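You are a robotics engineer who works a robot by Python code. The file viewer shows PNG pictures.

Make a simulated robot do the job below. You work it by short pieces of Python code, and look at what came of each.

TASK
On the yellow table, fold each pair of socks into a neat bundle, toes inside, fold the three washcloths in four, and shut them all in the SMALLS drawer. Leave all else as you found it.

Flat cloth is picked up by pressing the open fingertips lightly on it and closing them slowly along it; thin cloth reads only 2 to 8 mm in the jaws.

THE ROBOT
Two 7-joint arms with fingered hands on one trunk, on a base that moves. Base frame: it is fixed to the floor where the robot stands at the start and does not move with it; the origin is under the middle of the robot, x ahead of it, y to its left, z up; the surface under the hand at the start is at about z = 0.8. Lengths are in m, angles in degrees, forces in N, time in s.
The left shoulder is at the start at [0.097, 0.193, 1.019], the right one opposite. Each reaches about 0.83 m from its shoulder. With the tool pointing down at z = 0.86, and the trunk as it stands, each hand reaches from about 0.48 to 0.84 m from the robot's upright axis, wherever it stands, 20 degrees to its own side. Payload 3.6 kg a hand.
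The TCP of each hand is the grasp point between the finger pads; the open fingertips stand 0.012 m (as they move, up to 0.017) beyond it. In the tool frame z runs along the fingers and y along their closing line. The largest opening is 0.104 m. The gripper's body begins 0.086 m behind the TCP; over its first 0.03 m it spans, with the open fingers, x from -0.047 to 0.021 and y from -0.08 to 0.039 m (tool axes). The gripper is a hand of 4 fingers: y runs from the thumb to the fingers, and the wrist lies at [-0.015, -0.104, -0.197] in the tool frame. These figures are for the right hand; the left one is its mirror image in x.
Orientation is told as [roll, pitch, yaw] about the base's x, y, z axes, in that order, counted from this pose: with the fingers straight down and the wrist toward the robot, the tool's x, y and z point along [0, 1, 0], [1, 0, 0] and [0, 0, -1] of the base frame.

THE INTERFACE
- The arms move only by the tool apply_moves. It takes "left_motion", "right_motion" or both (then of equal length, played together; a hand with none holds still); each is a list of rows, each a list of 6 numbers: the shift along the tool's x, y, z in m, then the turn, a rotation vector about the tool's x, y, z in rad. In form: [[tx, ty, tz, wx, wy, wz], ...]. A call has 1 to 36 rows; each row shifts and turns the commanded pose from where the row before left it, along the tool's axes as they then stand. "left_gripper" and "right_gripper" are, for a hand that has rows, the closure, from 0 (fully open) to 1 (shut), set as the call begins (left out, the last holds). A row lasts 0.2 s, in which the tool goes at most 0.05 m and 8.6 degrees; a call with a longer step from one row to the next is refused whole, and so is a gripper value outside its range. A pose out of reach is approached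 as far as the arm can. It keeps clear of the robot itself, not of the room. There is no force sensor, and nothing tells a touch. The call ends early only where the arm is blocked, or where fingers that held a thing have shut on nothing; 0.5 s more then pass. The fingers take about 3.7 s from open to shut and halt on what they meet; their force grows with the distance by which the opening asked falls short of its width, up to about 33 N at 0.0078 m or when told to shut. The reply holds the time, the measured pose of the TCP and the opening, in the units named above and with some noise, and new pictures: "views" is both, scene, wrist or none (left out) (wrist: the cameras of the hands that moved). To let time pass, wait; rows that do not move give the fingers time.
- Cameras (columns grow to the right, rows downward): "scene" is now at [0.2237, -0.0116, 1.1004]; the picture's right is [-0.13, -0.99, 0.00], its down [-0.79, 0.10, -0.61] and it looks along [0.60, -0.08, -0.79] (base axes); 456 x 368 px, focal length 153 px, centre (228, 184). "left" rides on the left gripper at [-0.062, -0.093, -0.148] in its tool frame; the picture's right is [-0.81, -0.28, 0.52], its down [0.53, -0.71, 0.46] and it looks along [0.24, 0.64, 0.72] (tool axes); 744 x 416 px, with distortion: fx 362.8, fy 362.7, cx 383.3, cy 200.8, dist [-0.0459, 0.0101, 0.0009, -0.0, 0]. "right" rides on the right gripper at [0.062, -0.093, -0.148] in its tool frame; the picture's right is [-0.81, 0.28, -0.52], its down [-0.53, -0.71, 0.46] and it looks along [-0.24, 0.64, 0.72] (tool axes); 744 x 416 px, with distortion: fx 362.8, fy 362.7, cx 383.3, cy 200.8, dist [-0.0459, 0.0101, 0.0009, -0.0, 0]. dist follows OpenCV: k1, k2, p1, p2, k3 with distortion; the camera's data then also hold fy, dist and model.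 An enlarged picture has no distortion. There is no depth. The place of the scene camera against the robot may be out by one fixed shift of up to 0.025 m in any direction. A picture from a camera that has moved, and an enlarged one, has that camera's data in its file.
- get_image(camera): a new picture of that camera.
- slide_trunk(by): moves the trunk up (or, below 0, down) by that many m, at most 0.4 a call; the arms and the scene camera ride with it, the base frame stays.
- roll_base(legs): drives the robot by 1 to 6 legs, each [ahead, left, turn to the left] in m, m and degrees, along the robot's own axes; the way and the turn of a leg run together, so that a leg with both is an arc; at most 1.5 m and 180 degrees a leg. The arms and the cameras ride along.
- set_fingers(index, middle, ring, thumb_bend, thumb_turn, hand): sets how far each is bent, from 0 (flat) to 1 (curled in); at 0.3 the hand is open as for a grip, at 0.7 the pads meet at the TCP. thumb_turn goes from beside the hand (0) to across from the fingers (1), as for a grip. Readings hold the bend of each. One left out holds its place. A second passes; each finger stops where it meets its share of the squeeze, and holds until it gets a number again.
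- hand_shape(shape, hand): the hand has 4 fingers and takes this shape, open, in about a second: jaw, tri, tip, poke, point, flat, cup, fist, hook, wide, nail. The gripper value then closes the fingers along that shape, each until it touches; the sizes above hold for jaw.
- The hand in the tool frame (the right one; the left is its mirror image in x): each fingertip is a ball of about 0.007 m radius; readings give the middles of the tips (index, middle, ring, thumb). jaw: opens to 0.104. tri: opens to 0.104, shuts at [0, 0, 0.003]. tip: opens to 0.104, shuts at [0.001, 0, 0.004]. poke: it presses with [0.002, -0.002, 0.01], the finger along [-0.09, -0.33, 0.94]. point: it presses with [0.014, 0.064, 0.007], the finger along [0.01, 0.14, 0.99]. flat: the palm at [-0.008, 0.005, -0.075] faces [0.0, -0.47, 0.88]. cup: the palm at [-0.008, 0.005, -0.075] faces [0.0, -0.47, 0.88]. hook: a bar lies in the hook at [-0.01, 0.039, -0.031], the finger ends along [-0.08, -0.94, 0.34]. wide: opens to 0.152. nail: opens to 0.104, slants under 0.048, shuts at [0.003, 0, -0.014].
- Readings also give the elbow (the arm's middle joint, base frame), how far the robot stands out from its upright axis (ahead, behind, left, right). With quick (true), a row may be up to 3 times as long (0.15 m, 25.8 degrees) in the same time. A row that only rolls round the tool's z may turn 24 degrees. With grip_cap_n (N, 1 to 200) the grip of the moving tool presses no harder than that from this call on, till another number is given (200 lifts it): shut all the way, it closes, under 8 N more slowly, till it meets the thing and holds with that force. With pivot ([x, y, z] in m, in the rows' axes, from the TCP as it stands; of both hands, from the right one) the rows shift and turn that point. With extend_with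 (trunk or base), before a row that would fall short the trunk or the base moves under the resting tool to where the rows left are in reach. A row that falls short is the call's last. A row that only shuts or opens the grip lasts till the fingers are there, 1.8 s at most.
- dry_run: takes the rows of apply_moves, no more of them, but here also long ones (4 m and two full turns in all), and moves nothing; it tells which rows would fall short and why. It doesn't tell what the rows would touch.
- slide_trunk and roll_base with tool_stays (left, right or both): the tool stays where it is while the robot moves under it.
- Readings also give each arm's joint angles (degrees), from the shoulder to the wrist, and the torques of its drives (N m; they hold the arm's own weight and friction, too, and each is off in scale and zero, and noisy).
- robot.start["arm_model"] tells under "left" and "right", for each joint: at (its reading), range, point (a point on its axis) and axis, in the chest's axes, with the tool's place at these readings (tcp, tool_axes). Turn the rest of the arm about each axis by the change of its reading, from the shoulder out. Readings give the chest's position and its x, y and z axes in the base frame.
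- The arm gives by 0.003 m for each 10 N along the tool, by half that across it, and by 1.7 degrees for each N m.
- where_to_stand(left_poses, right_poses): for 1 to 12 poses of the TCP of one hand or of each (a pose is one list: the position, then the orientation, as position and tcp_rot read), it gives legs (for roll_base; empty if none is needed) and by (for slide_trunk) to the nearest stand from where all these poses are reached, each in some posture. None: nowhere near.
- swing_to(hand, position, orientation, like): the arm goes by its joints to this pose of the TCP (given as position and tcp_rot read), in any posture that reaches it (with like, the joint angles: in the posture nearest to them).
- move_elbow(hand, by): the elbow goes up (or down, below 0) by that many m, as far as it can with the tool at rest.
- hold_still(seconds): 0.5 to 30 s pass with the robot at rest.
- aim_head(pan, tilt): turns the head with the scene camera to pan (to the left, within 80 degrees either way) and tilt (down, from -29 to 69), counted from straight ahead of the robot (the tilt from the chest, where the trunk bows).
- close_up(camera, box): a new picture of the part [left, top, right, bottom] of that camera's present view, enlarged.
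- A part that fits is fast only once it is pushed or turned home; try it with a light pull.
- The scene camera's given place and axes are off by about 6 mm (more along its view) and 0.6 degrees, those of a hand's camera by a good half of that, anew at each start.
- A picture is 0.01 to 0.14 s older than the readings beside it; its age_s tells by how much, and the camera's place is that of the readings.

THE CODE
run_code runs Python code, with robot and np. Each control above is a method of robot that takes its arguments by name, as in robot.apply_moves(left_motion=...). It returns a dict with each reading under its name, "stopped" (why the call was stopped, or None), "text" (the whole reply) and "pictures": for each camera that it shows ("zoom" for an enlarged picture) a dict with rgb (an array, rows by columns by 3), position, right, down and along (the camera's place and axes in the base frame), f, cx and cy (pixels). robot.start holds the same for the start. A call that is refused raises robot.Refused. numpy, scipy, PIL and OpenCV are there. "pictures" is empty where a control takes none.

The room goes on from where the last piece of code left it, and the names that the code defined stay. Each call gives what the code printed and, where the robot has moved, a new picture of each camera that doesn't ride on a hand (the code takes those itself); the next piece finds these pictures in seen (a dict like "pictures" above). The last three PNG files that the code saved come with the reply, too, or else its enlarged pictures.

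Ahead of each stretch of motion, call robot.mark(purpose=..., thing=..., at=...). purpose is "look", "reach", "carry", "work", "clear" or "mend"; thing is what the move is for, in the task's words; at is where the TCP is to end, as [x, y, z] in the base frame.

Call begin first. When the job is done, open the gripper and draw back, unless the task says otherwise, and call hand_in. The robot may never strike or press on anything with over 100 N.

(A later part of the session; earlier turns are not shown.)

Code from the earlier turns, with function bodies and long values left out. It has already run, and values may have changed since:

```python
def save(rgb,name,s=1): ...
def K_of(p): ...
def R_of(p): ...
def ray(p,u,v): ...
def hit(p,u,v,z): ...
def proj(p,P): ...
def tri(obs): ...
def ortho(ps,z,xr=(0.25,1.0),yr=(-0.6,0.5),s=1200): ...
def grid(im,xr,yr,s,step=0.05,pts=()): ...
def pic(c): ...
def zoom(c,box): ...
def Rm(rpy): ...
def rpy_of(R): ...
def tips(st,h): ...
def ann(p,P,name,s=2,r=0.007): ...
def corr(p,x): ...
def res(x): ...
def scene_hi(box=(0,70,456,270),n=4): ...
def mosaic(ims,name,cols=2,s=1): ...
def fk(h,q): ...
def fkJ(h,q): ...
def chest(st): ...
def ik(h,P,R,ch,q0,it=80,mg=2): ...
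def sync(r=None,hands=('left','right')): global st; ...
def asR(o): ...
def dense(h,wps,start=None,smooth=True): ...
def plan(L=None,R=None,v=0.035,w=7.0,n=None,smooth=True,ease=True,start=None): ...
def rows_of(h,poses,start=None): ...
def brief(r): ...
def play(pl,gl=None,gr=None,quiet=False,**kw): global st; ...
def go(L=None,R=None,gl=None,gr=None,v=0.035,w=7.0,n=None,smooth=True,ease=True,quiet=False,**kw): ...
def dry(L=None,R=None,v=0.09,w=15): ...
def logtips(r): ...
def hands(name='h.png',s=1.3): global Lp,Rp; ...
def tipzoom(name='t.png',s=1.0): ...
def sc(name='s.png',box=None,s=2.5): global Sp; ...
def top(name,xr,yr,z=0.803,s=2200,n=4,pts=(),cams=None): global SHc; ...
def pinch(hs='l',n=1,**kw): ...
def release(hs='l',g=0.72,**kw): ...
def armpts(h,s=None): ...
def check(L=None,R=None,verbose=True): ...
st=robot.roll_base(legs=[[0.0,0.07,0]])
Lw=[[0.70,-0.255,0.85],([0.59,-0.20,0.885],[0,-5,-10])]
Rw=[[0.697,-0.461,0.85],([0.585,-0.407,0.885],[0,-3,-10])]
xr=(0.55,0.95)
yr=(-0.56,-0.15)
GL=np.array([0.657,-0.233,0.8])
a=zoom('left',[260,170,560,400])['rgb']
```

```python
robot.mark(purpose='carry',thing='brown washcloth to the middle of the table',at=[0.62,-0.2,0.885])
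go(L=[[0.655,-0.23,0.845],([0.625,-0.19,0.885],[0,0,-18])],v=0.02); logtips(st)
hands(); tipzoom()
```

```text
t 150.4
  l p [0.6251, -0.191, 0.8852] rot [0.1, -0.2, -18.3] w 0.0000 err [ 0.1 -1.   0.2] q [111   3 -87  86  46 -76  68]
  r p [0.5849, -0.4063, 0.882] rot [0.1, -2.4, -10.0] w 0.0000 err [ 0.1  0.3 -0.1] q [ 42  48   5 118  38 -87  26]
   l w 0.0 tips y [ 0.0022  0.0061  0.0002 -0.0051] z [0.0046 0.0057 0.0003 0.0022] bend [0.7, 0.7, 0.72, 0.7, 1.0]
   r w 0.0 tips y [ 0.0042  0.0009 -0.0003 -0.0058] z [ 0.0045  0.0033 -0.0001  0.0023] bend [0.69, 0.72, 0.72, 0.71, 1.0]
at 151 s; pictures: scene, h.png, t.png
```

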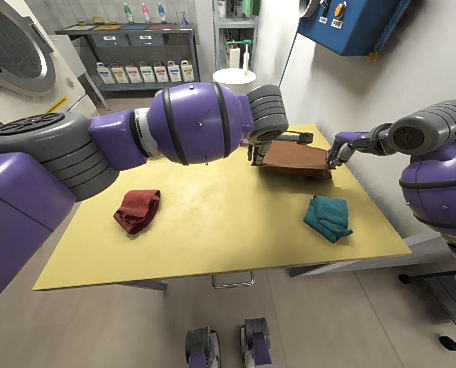

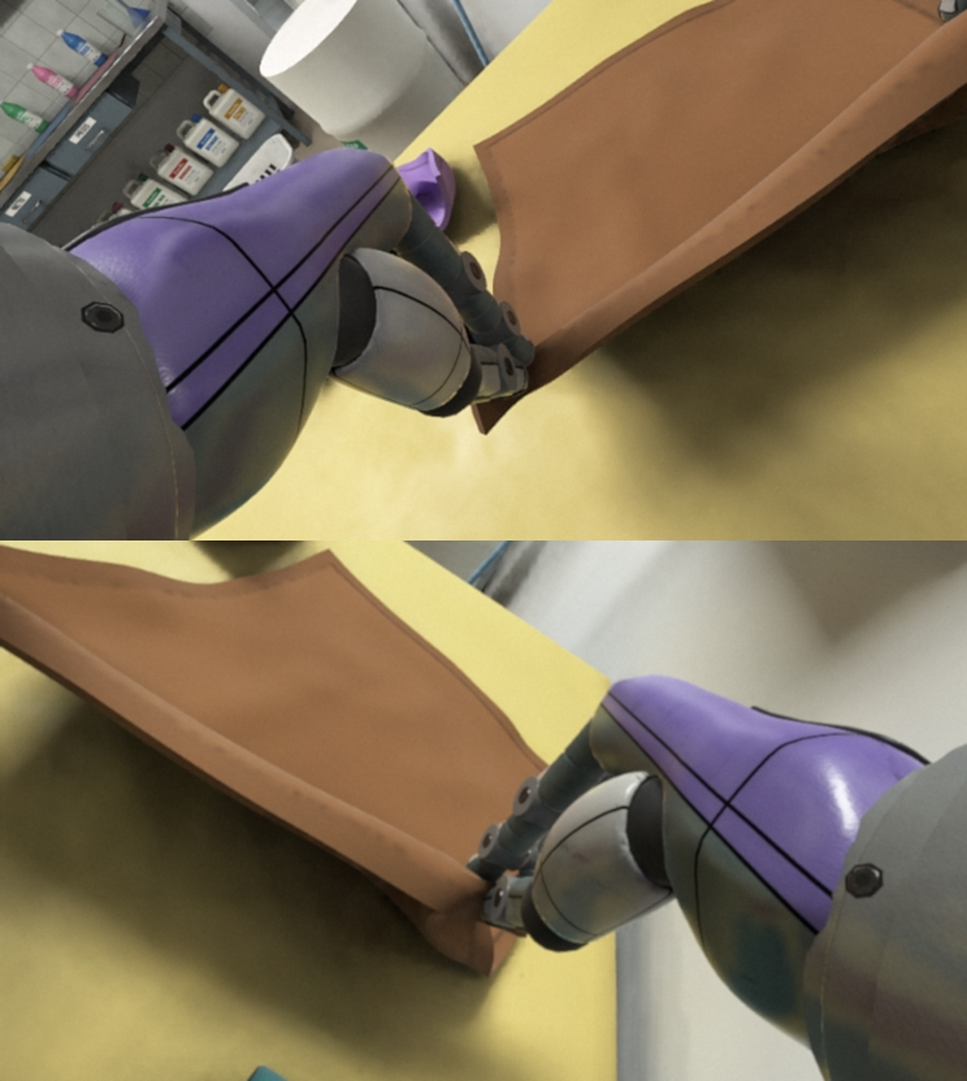

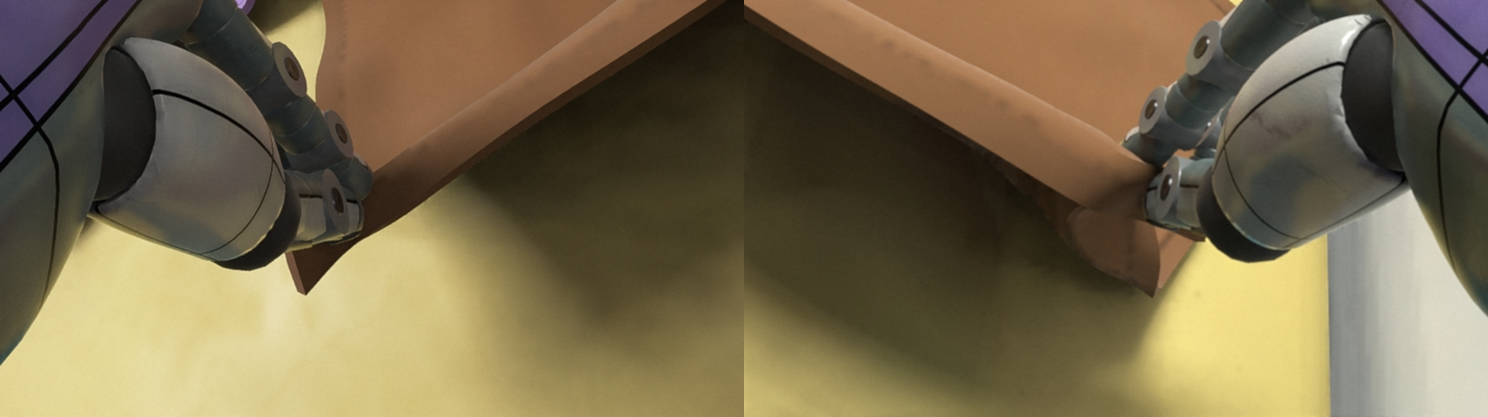

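```python
def pair(c,d,yaw=0,pitch=0,yl=0,yr=0):
    c=np.array(c,float); e=np.array([-np.sin(np.radians(yaw)),np.cos(np.radians(yaw)),0])*d/2
    return (c+e,[0,pitch,yaw+yl]),(c-e,[0,pitch,yaw+yr])
def pairs(lst):
    P=[pair(*a) for a in lst]; return dict(L=[p[0] for p in P],R=[p[1] for p in P])
W=pairs([([0.61,-0.27,0.99],0.212,-8,-12,-6,3),([0.60,-0.18,1.095],0.21,-3,-22,-6,3),([0.59,-0.065,1.11],0.21,0,-22,-6,3)])
check(**W); dry(**W)
```

```text
left clear: wall 0.328 box 0.211 table 0.222 ikerr 0.0005 q [127  44 -70 131  51 -93  74] elbow [0.4  0.35 1.17]
right clear: wall 0.044 box 0.099 table 0.107 ikerr 0.0004 q [  97   34  -32  133   38 -113   50] elbow [ 0.41 -0.39  1.05]
5 rows: every row is in reach
left fingertips at the last pose, as now bent (base frame): [[0.593, 0.032, 1.108], [0.598, 0.05, 1.108], [0.593, 0.066, 1.111], [0.586, 0.04, 1.106]]
right fingertips at the last pose, as now bent (base frame): [[0.594, -0.163, 1.107], [0.592, -0.182, 1.107], [0.591, -0.199, 1.11], [0.584, -0.176, 1.106]]
at 151 s; pictures: scene
```

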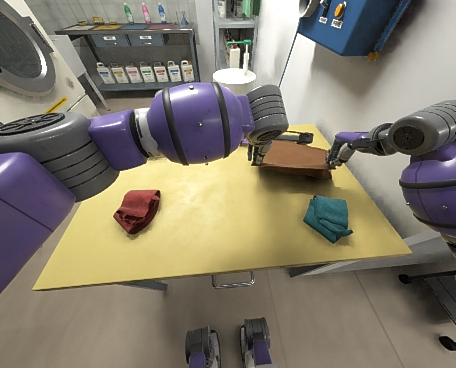

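```python
robot.mark(purpose='carry',thing='brown washcloth: lift to hang',at=[0.59,-0.2,1.11])
W=pairs([([0.603,-0.26,0.95],0.212,-8,-8,-6,3),([0.59,-0.10,1.01],0.21,0,-15,-8,5)])
go(**W,v=0.028,grip_cap_n=9); logtips(st)
st=robot.slide_trunk(by=0.10); sync(st); brief(st); print(st['chest position'],st['chest axes'],st['right_elbow'])
hands(); sc(s=2.5)
```

```text
t 153.4
  l p [0.5895, 0.0041, 1.0099] rot [0.1, -15.1, -8.1] w 0.0000 err [-0.5 -0.9 -0.1] q [118  39 -79 130  43 -90  79]
  r p [0.5888, -0.2052, 1.0099] rot [0.1, -14.9, 5.1] w 0.0000 err [-1.2 -0.2 -0.1] q [  72   35  -21  135   32 -106   38]
   l w 0.0 tips y [ 0.0022  0.0061  0.0002 -0.0044] z [0.0046 0.0057 0.0003 0.004 ] bend [0.7, 0.7, 0.72, 0.7, 1.0]
   r w 0.0 tips y [ 0.0034  0.0019 -0.0003 -0.0071] z [ 0.0049  0.004  -0.0001  0.003 ] bend [0.68, 0.71, 0.72, 0.7, 1.0]
t 155.5
  l p [0.5904, 0.0041, 1.109] rot [0.4, -15.2, -8.3] w 0.0000 err [0. 0. 0.] q [  83   28  -52  124   30 -100   56]
  r p [0.5889, -0.2056, 1.108] rot [0.1, -15.0, 5.1] w 0.0000 err [0. 0. 0.] q [  62   32  -20  130   29 -103   33]
[0.1129, -0.0418, 1.2459] [[0.9331, 0.0033, -0.3597], [-0.0035, 1.0, 0.0], [0.3597, 0.0012, 0.9331]] [0.331, -0.39, 1.053]
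at 158 s; pictures: scene, h.png, s.png
```

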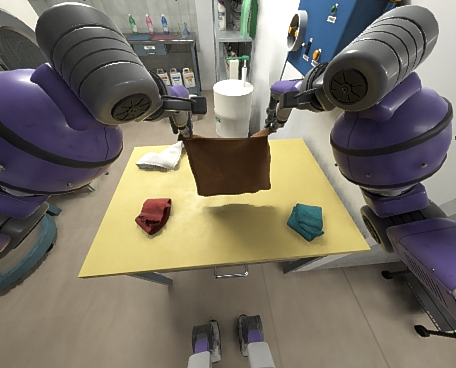

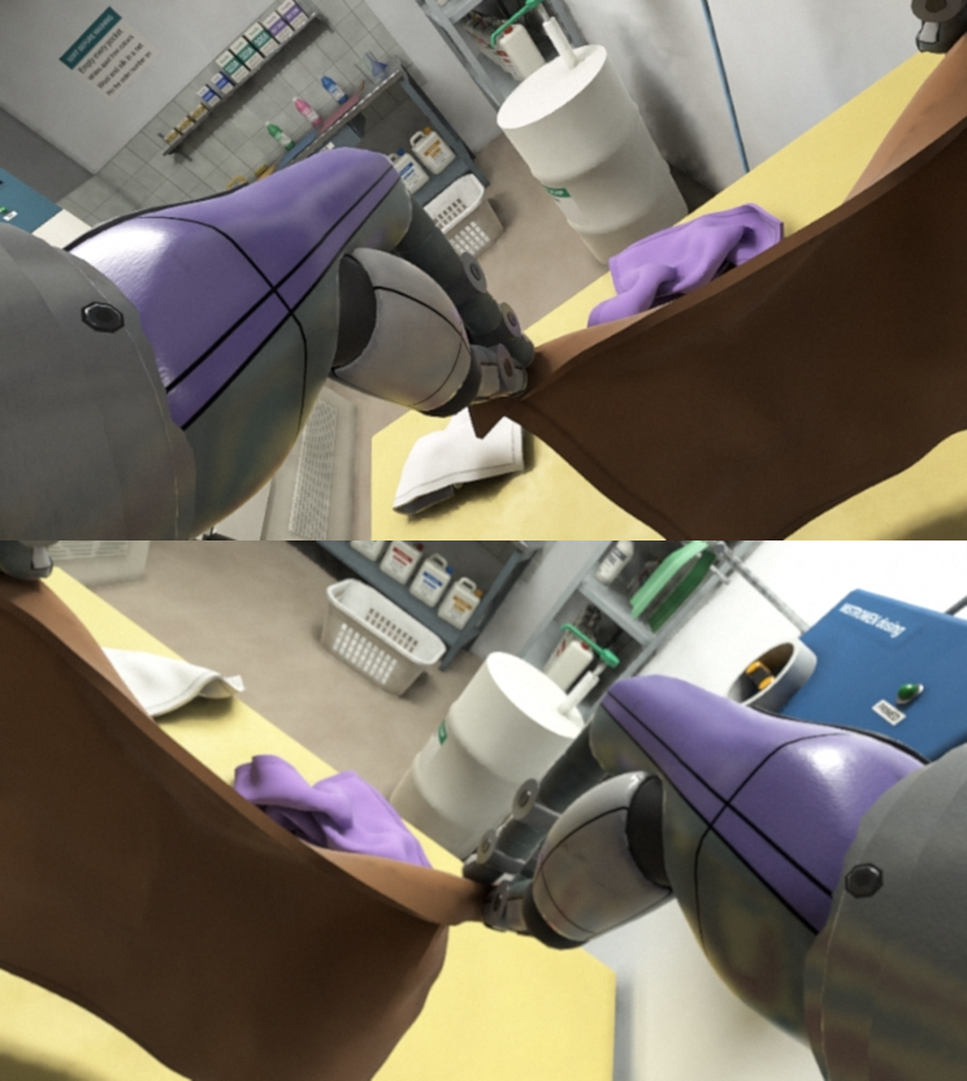

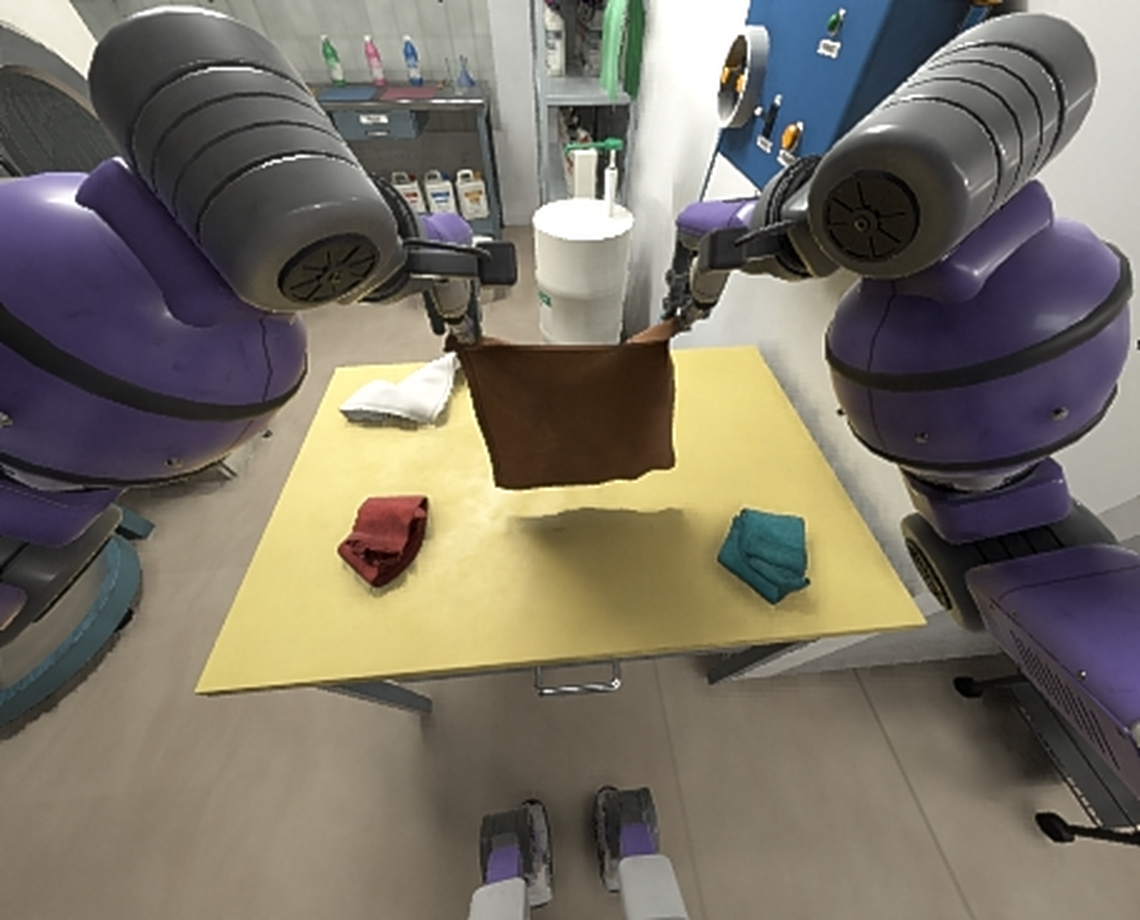

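```python
def hitx(p,u,v,x):
    r=ray(p,u,v); o=np.array(p['position']); return o+r*(x-o[0])/r[0]
for uv in [(497,487),(675,468),(580,482)]:
    print([hitx(Sp,uv[0]/2.5,uv[1]/2.5,x).round(3) for x in (0.58,0.595,0.61)])
print('shadow',hit(Sp,510/2.5,518/2.5,0.8),hit(Sp,680/2.5,510/2.5,0.8))
sc(box=[165,115,290,216],s=2.2)
```

```text
[array([0.58 , 0.017, 0.845]), array([0.595, 0.021, 0.822]), array([0.61 , 0.024, 0.799])]
[array([ 0.58 , -0.259,  0.846]), array([ 0.595, -0.268,  0.823]), array([ 0.61 , -0.278,  0.801])]
[array([ 0.58 , -0.11 ,  0.834]), array([ 0.595, -0.112,  0.811]), array([ 0.61 , -0.115,  0.788])]
shadow [0.54941275 0.00418841 0.8       ] [ 0.53042294 -0.26279445  0.8       ]
at 158 s; pictures: s.png
```

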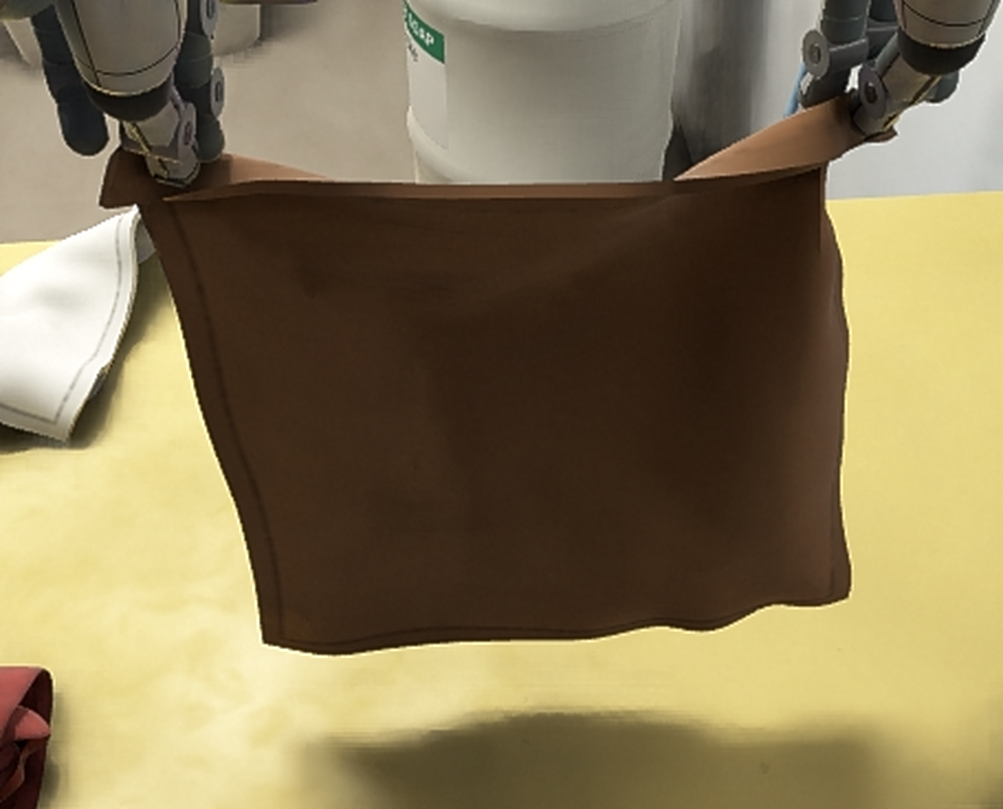

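```python
robot.mark(purpose='work',thing='brown washcloth: first fold',at=[0.71,-0.185,0.94])
W=pairs([([0.552,-0.085,1.085],0.21,0,-15,-8,5),([0.575,-0.085,1.055],0.21,0,-13,-8,5),([0.65,-0.085,0.995],0.21,0,-8,-6,4),([0.705,-0.085,0.94],0.21,0,-5,-5,3)])
check(**W); dry(**W)
go(**W,v=0.02); logtips(st)
hands(); sc(box=[165,115,290,216],s=2.2)
```

```text
left clear: wall 0.529 box 0.370 table 0.211 ikerr 0.0005 q [ 76  22 -57  86  26 -72  46] elbow [0.38 0.25 1.08]
right clear: wall 0.124 box 0.160 table 0.157 ikerr 0.0000 q [ 62  22 -31  90  20 -76  27] elbow [ 0.34 -0.34  1.03]
3 rows: every row is in reach
left fingertips at the last pose, as now bent (base frame): [[0.706, 0.013, 0.937], [0.712, 0.031, 0.937], [0.707, 0.047, 0.941], [0.7, 0.022, 0.938]]
right fingertips at the last pose, as now bent (base frame): [[0.708, -0.182, 0.938], [0.709, -0.202, 0.938], [0.707, -0.218, 0.942], [0.699, -0.195, 0.938]]
t 161.8
  l p [0.7037, 0.0196, 0.9416] rot [-0.2, -4.9, -4.9] w 0.0000 err [-1.3 -0.4  1.6] q [ 76  22 -56  86  26 -73  46]
  r p [0.7056, -0.19, 0.9415] rot [0.0, -4.9, 3.1] w 0.0000 err [0.6 0.  1.5] q [ 62  22 -30  90  20 -77  26]
   l w 0.0 tips y [ 0.0013  0.0061  0.0002 -0.0044] z [0.0039 0.0057 0.0003 0.004 ] bend [0.7, 0.7, 0.72, 0.7, 1.0]
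   r w 0.0 tips y [ 0.0034  0.0019 -0.0003 -0.0071] z [ 0.0049  0.004  -0.0001  0.003 ] bend [0.68, 0.71, 0.72, 0.7, 1.0]
at 162 s; pictures: scene, h.png, s.png
```

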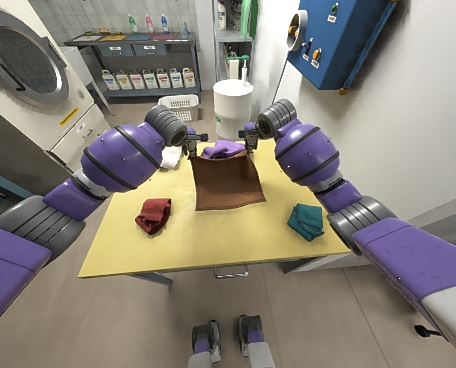

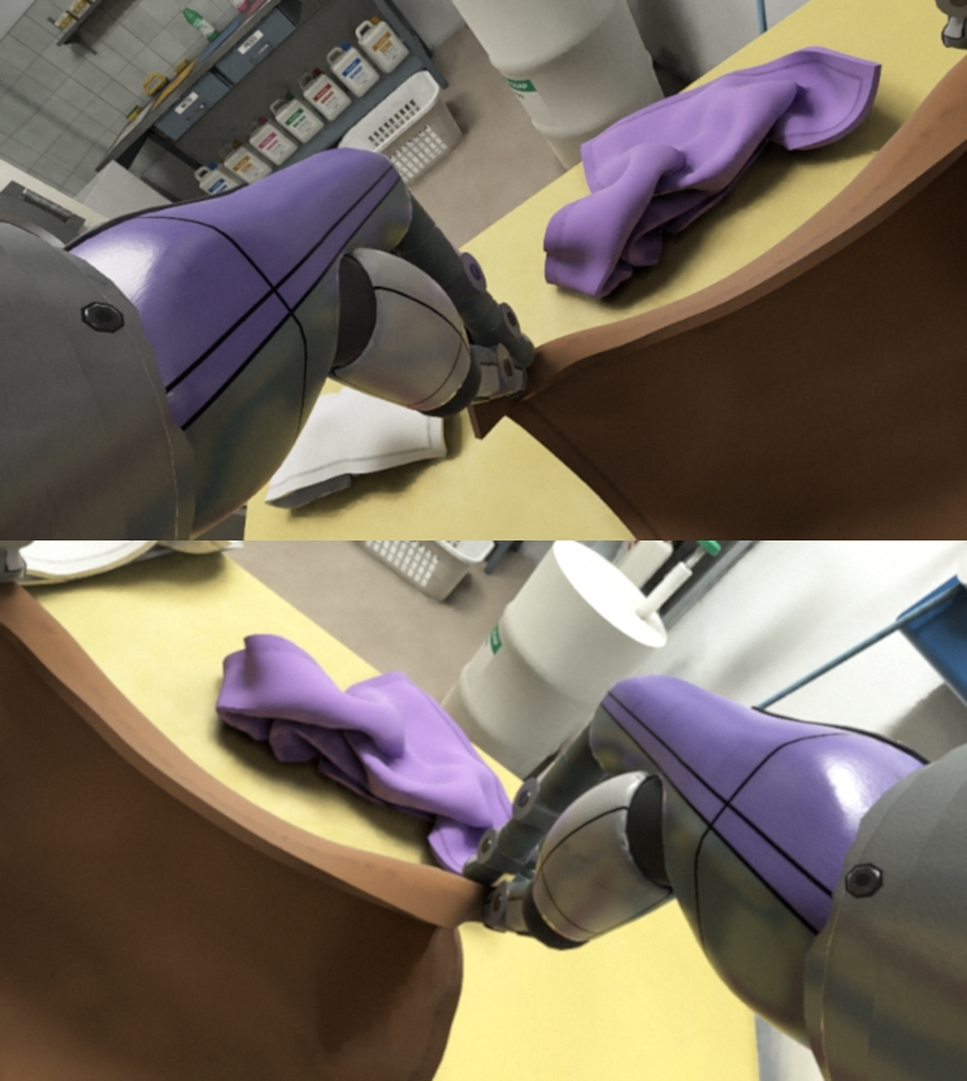

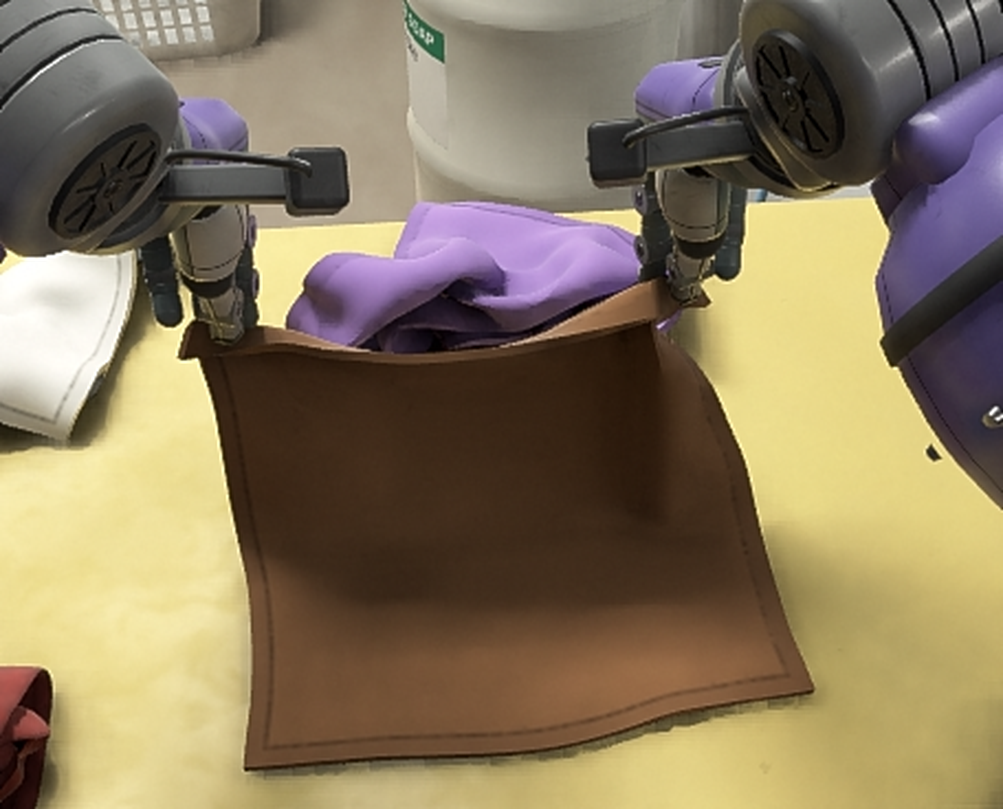

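```python
A=hit(Sp,246/2.2,769/2.2,0.803); B=hit(Sp,814/2.2,690/2.2,0.803); print(A,B,np.linalg.norm(A-B))
top('o.png',(0.48,0.8),(-0.32,0.12),z=0.803,s=2500)
mosaic([zoom('scene',[180,140,210,164])['rgb'],zoom('scene',[232,138,262,162])['rgb']],'a.png',2,1.5)
tipzoom()
```

```text
[0.5357556  0.03585732 0.803     ] [ 0.54439975 -0.243315    0.803     ] 0.279306111089813
at 162 s; pictures: o.png, a.png, t.png
```

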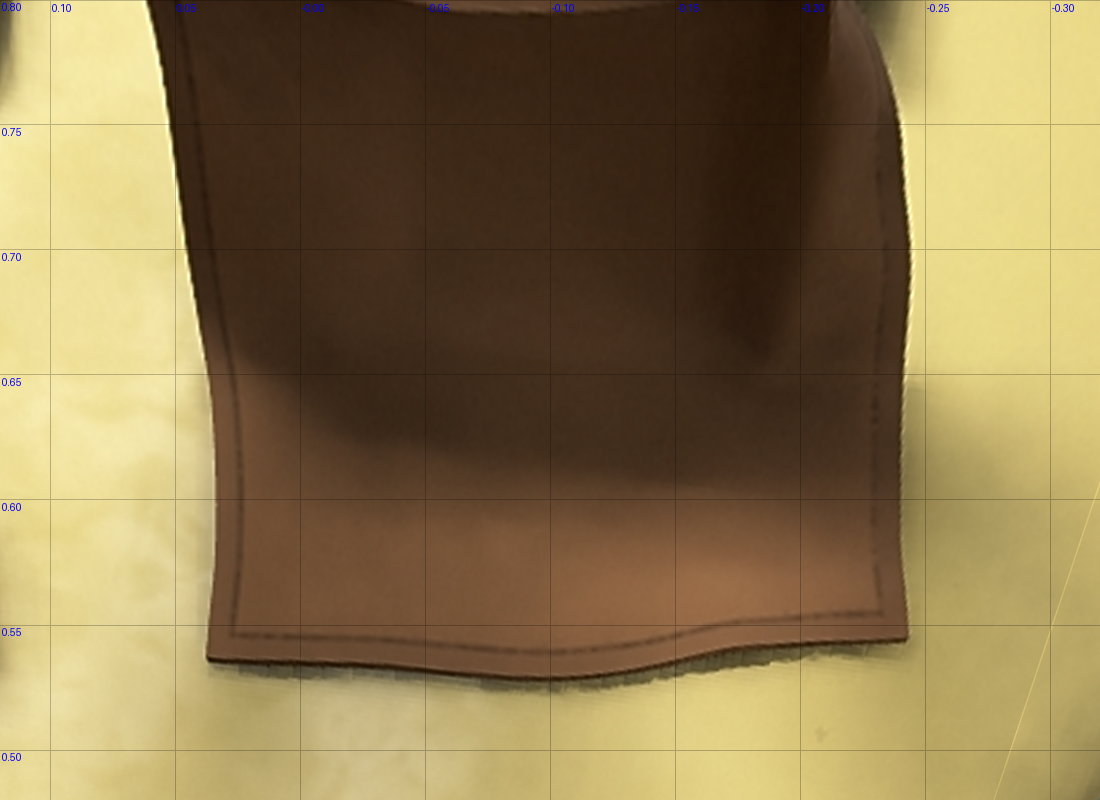

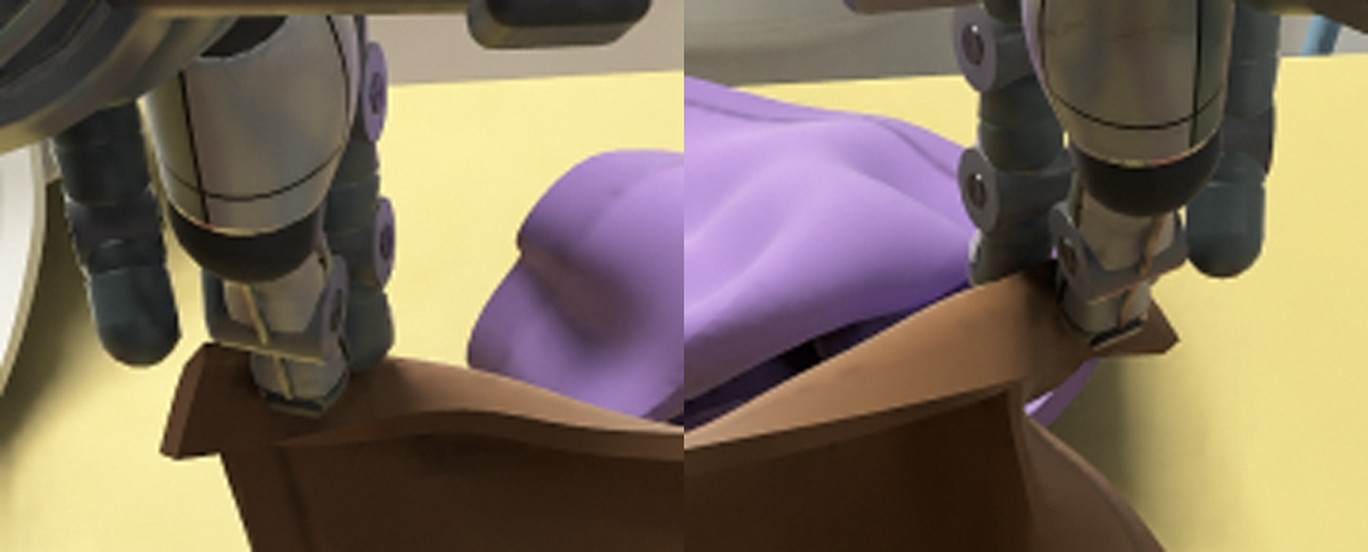

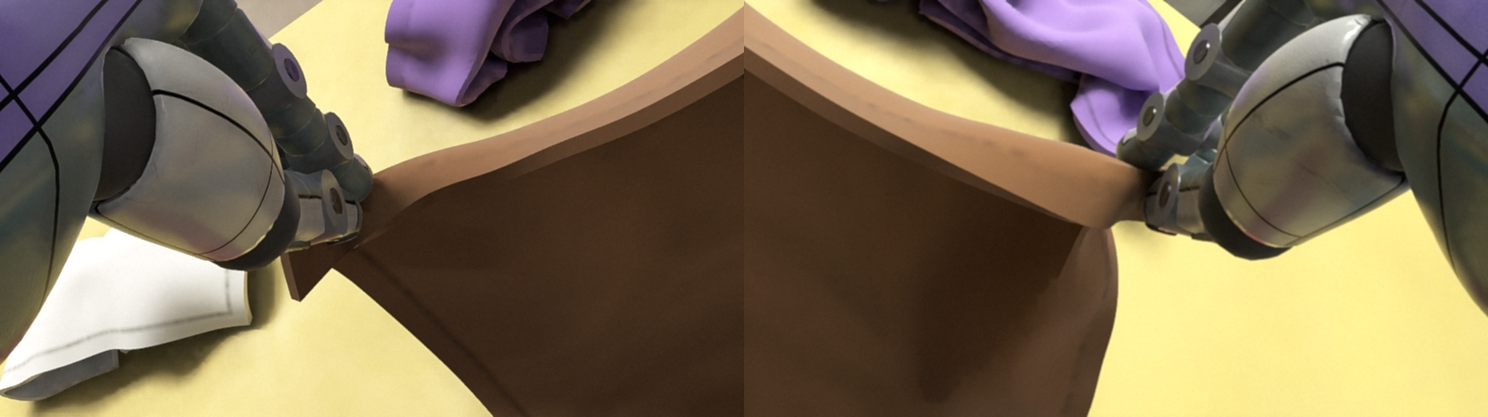

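```python
robot.mark(purpose='work',thing='brown washcloth: first fold',at=[0.566,-0.213,0.825])
go(L=[([0.675,0.019,0.922],[0,-5,-4]),[0.615,0.018,0.888],([0.572,0.018,0.848],[0,-5,0])],R=[([0.678,-0.205,0.922],[0,-5,2]),[0.618,-0.211,0.888],([0.577,-0.213,0.848],[0,-5,0])],v=0.016); logtips(st)
hands(); sc(box=[175,155,285,244],s=2.2)
```

```text
t 164.8
  l p [0.5711, 0.0174, 0.8494] rot [-0.4, -5.1, 0.0] w 0.0000 err [-0.9 -0.6  1.4] q [ 57  30 -63 110   8 -80  66]
  r p [0.5777, -0.2129, 0.8501] rot [0.0, -5.1, 0.1] w 0.0000 err [0.7 0.1 2.1] q [ 35  32 -29 113  11 -72  38]
   l w 0.0 tips y [ 0.0013  0.0036  0.004  -0.0069] z [ 0.0039  0.0043 -0.0002  0.0032] bend [0.7, 0.71, 0.71, 0.7, 1.0]
   r w 0.0 tips y [ 0.0034  0.0019 -0.0003 -0.0071] z [ 0.0049  0.004  -0.0001  0.003 ] bend [0.69, 0.71, 0.72, 0.7, 1.0]
at 168 s; pictures: scene, h.png, s.png
```

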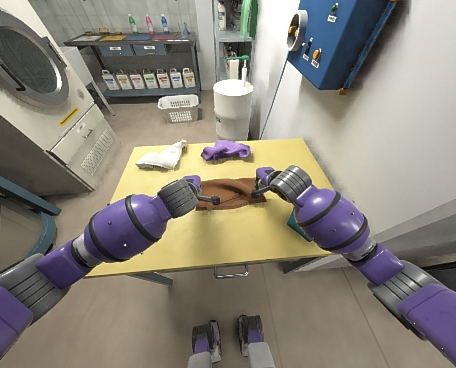

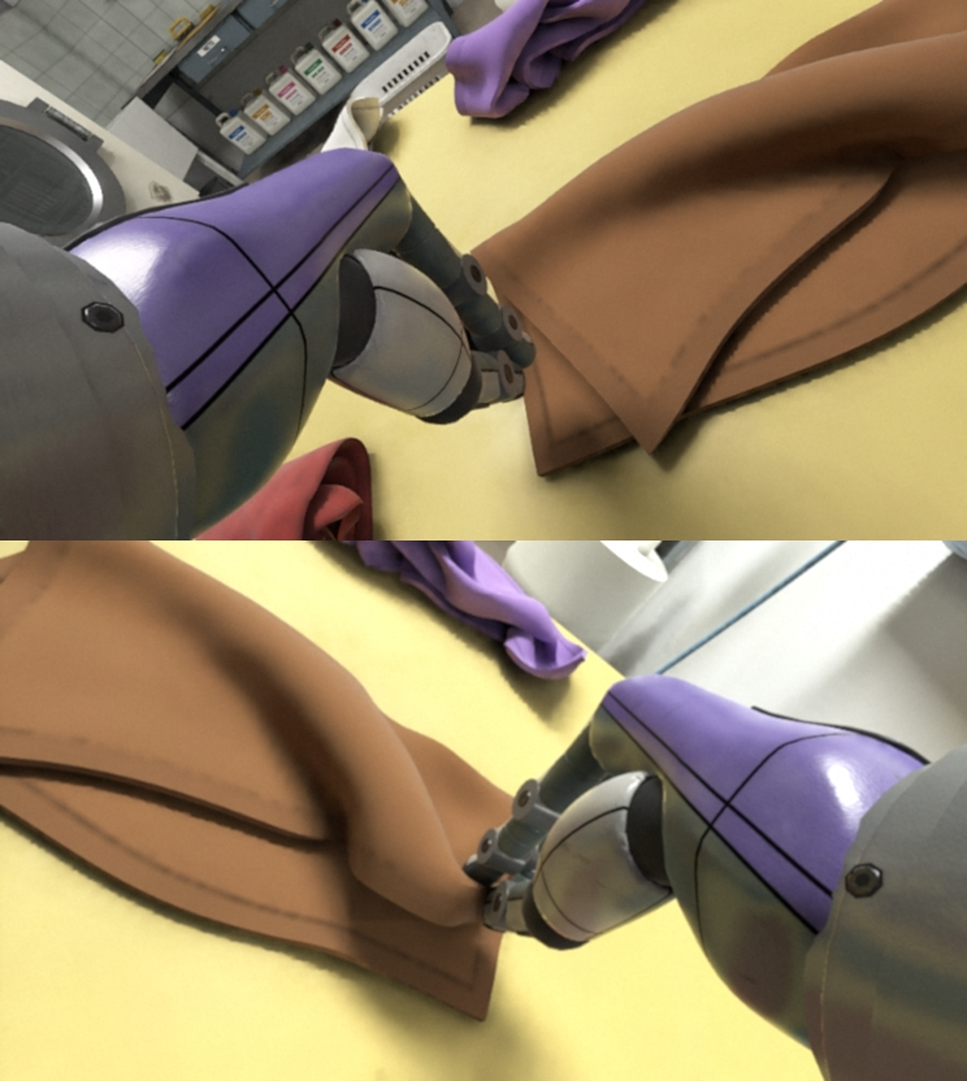

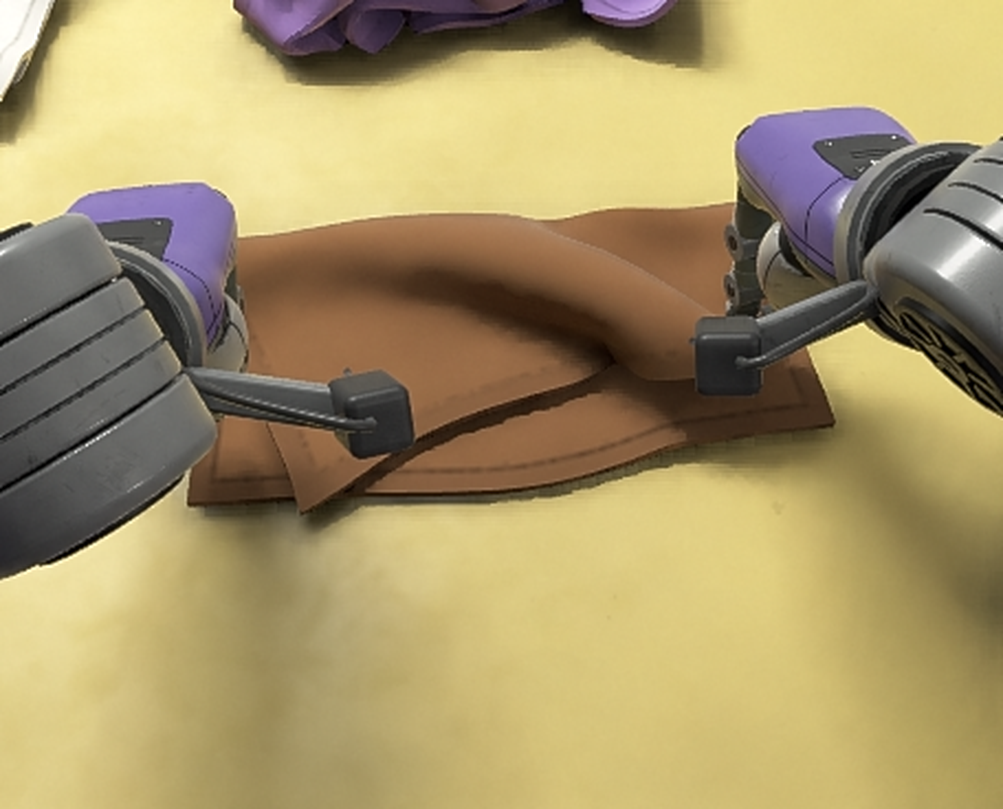

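```python
go(L=[[0.565,0.018,0.852],[0.56,0.018,0.855]],R=[[0.563,-0.221,0.83],([0.559,-0.223,0.8165],[0,0,0])],v=0.012,gl=0.8); logtips(st)
hands(); sc(box=[175,155,285,244],s=2.2)
xr=(0.48,0.74);yr=(-0.3,0.1)
mosaic([grid(ortho(p,0.807,xr,yr,1900),xr,yr,1900,0.025) for p in (Lp,Rp)],'o.png',2)
```

```text
t 171.1
  l p [0.5589, 0.0173, 0.8562] rot [-0.4, -5.1, 0.0] w 0.0215 err [-1.1 -0.7  1.2] q [ 56  31 -63 113   7 -82  66]
  r p [0.5602, -0.2224, 0.8196] rot [-0.1, -0.2, 0.1] w 0.0000 err [1.2 0.6 3.1] q [ 33  33 -29 110  13 -72  37]
   l w 0.0215 tips y [ 0.0184  0.0166  0.0185 -0.0188] z [ 0.0045  0.0042 -0.0007  0.0032] bend [0.62, 0.62, 0.62, 0.61, 1.0]
   r w 0.0 tips y [ 0.0034  0.0019 -0.0003 -0.0054] z [ 0.0049  0.004  -0.0001  0.0015] bend [0.69, 0.71, 0.72, 0.7, 1.0]
at 171 s; pictures: scene, h.png, s.png, o.png
```

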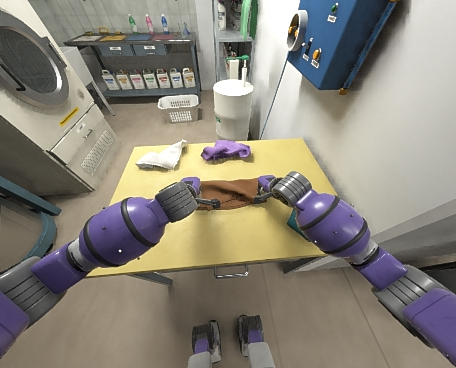

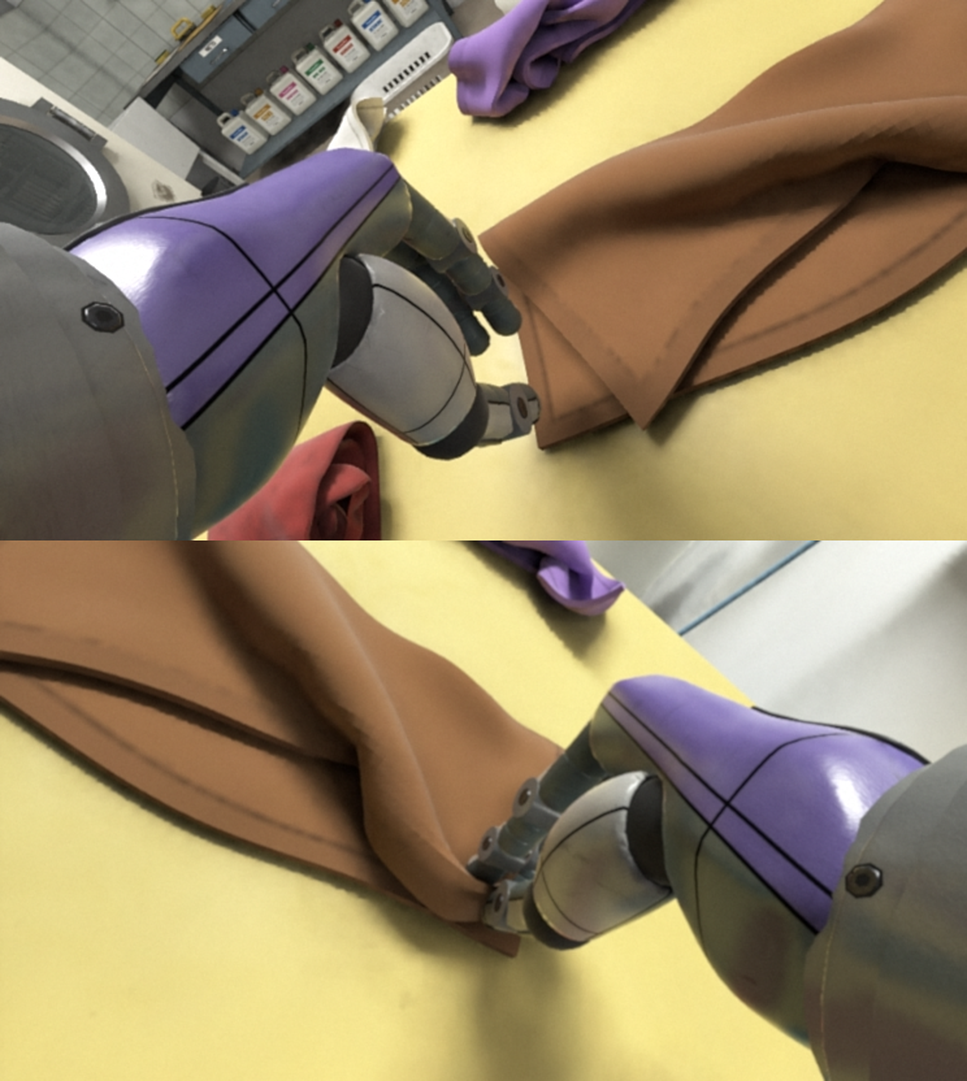

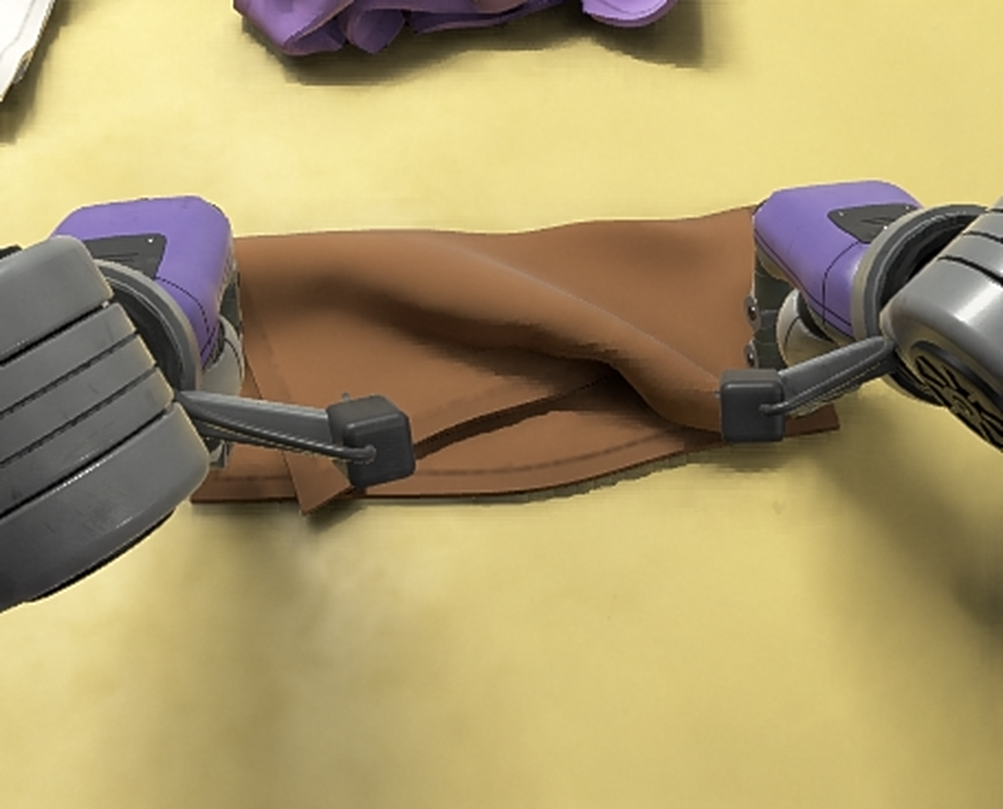

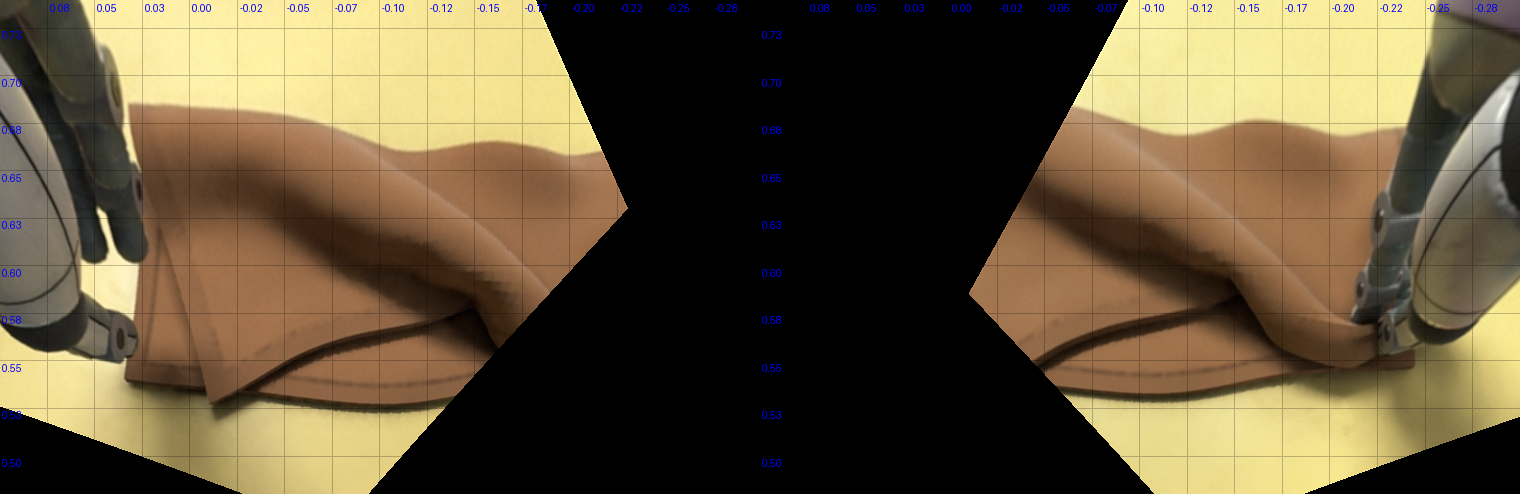

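```python
robot.mark(purpose='mend',thing='brown washcloth: smooth the top layer out to the corner',at=[0.565,0.015,0.817])
go(L=[([0.566,-0.028,0.838],[0,0,8]),[0.566,-0.028,0.817]],v=0.016); 
go(L=[([0.565,0.012,0.8165],[0,0,-7])],v=0.008); logtips(st)
hands(); sc(box=[175,155,285,244],s=2.2)
```

```text
t 172.6
  l p [0.5653, -0.0292, 0.8193] rot [-0.1, -0.1, 8.1] w 0.0213 err [-0.7 -1.2  2.3] q [ 57  18 -65  99   5 -86  72]
  r p [0.56, -0.2224, 0.8198] rot [-0.1, -0.2, 0.1] w 0.0000 err [1.  0.6 3.3] q [ 33  33 -29 110  13 -72  37]
t 174.5
  l p [0.5637, 0.0096, 0.8189] rot [-0.3, -0.1, -6.9] w 0.0220 err [-1.3 -2.4  2.4] q [ 57  30 -64 104  14 -73  59]
  r p [0.5598, -0.2223, 0.8197] rot [-0.1, -0.2, 0.1] w 0.0000 err [0.8 0.7 3.2] q [ 33  33 -29 110  13 -72  37]
   l w 0.022 tips y [ 0.0165  0.018   0.0185 -0.0187] z [ 0.0035  0.0037 -0.0007  0.0036] bend [0.62, 0.62, 0.62, 0.61, 1.0]
   r w 0.0 tips y [ 0.0034  0.0019 -0.0003 -0.0072] z [ 0.0049  0.004  -0.0001  0.0019] bend [0.69, 0.71, 0.72, 0.7, 1.0]
at 174 s; pictures: scene, h.png, s.png
```

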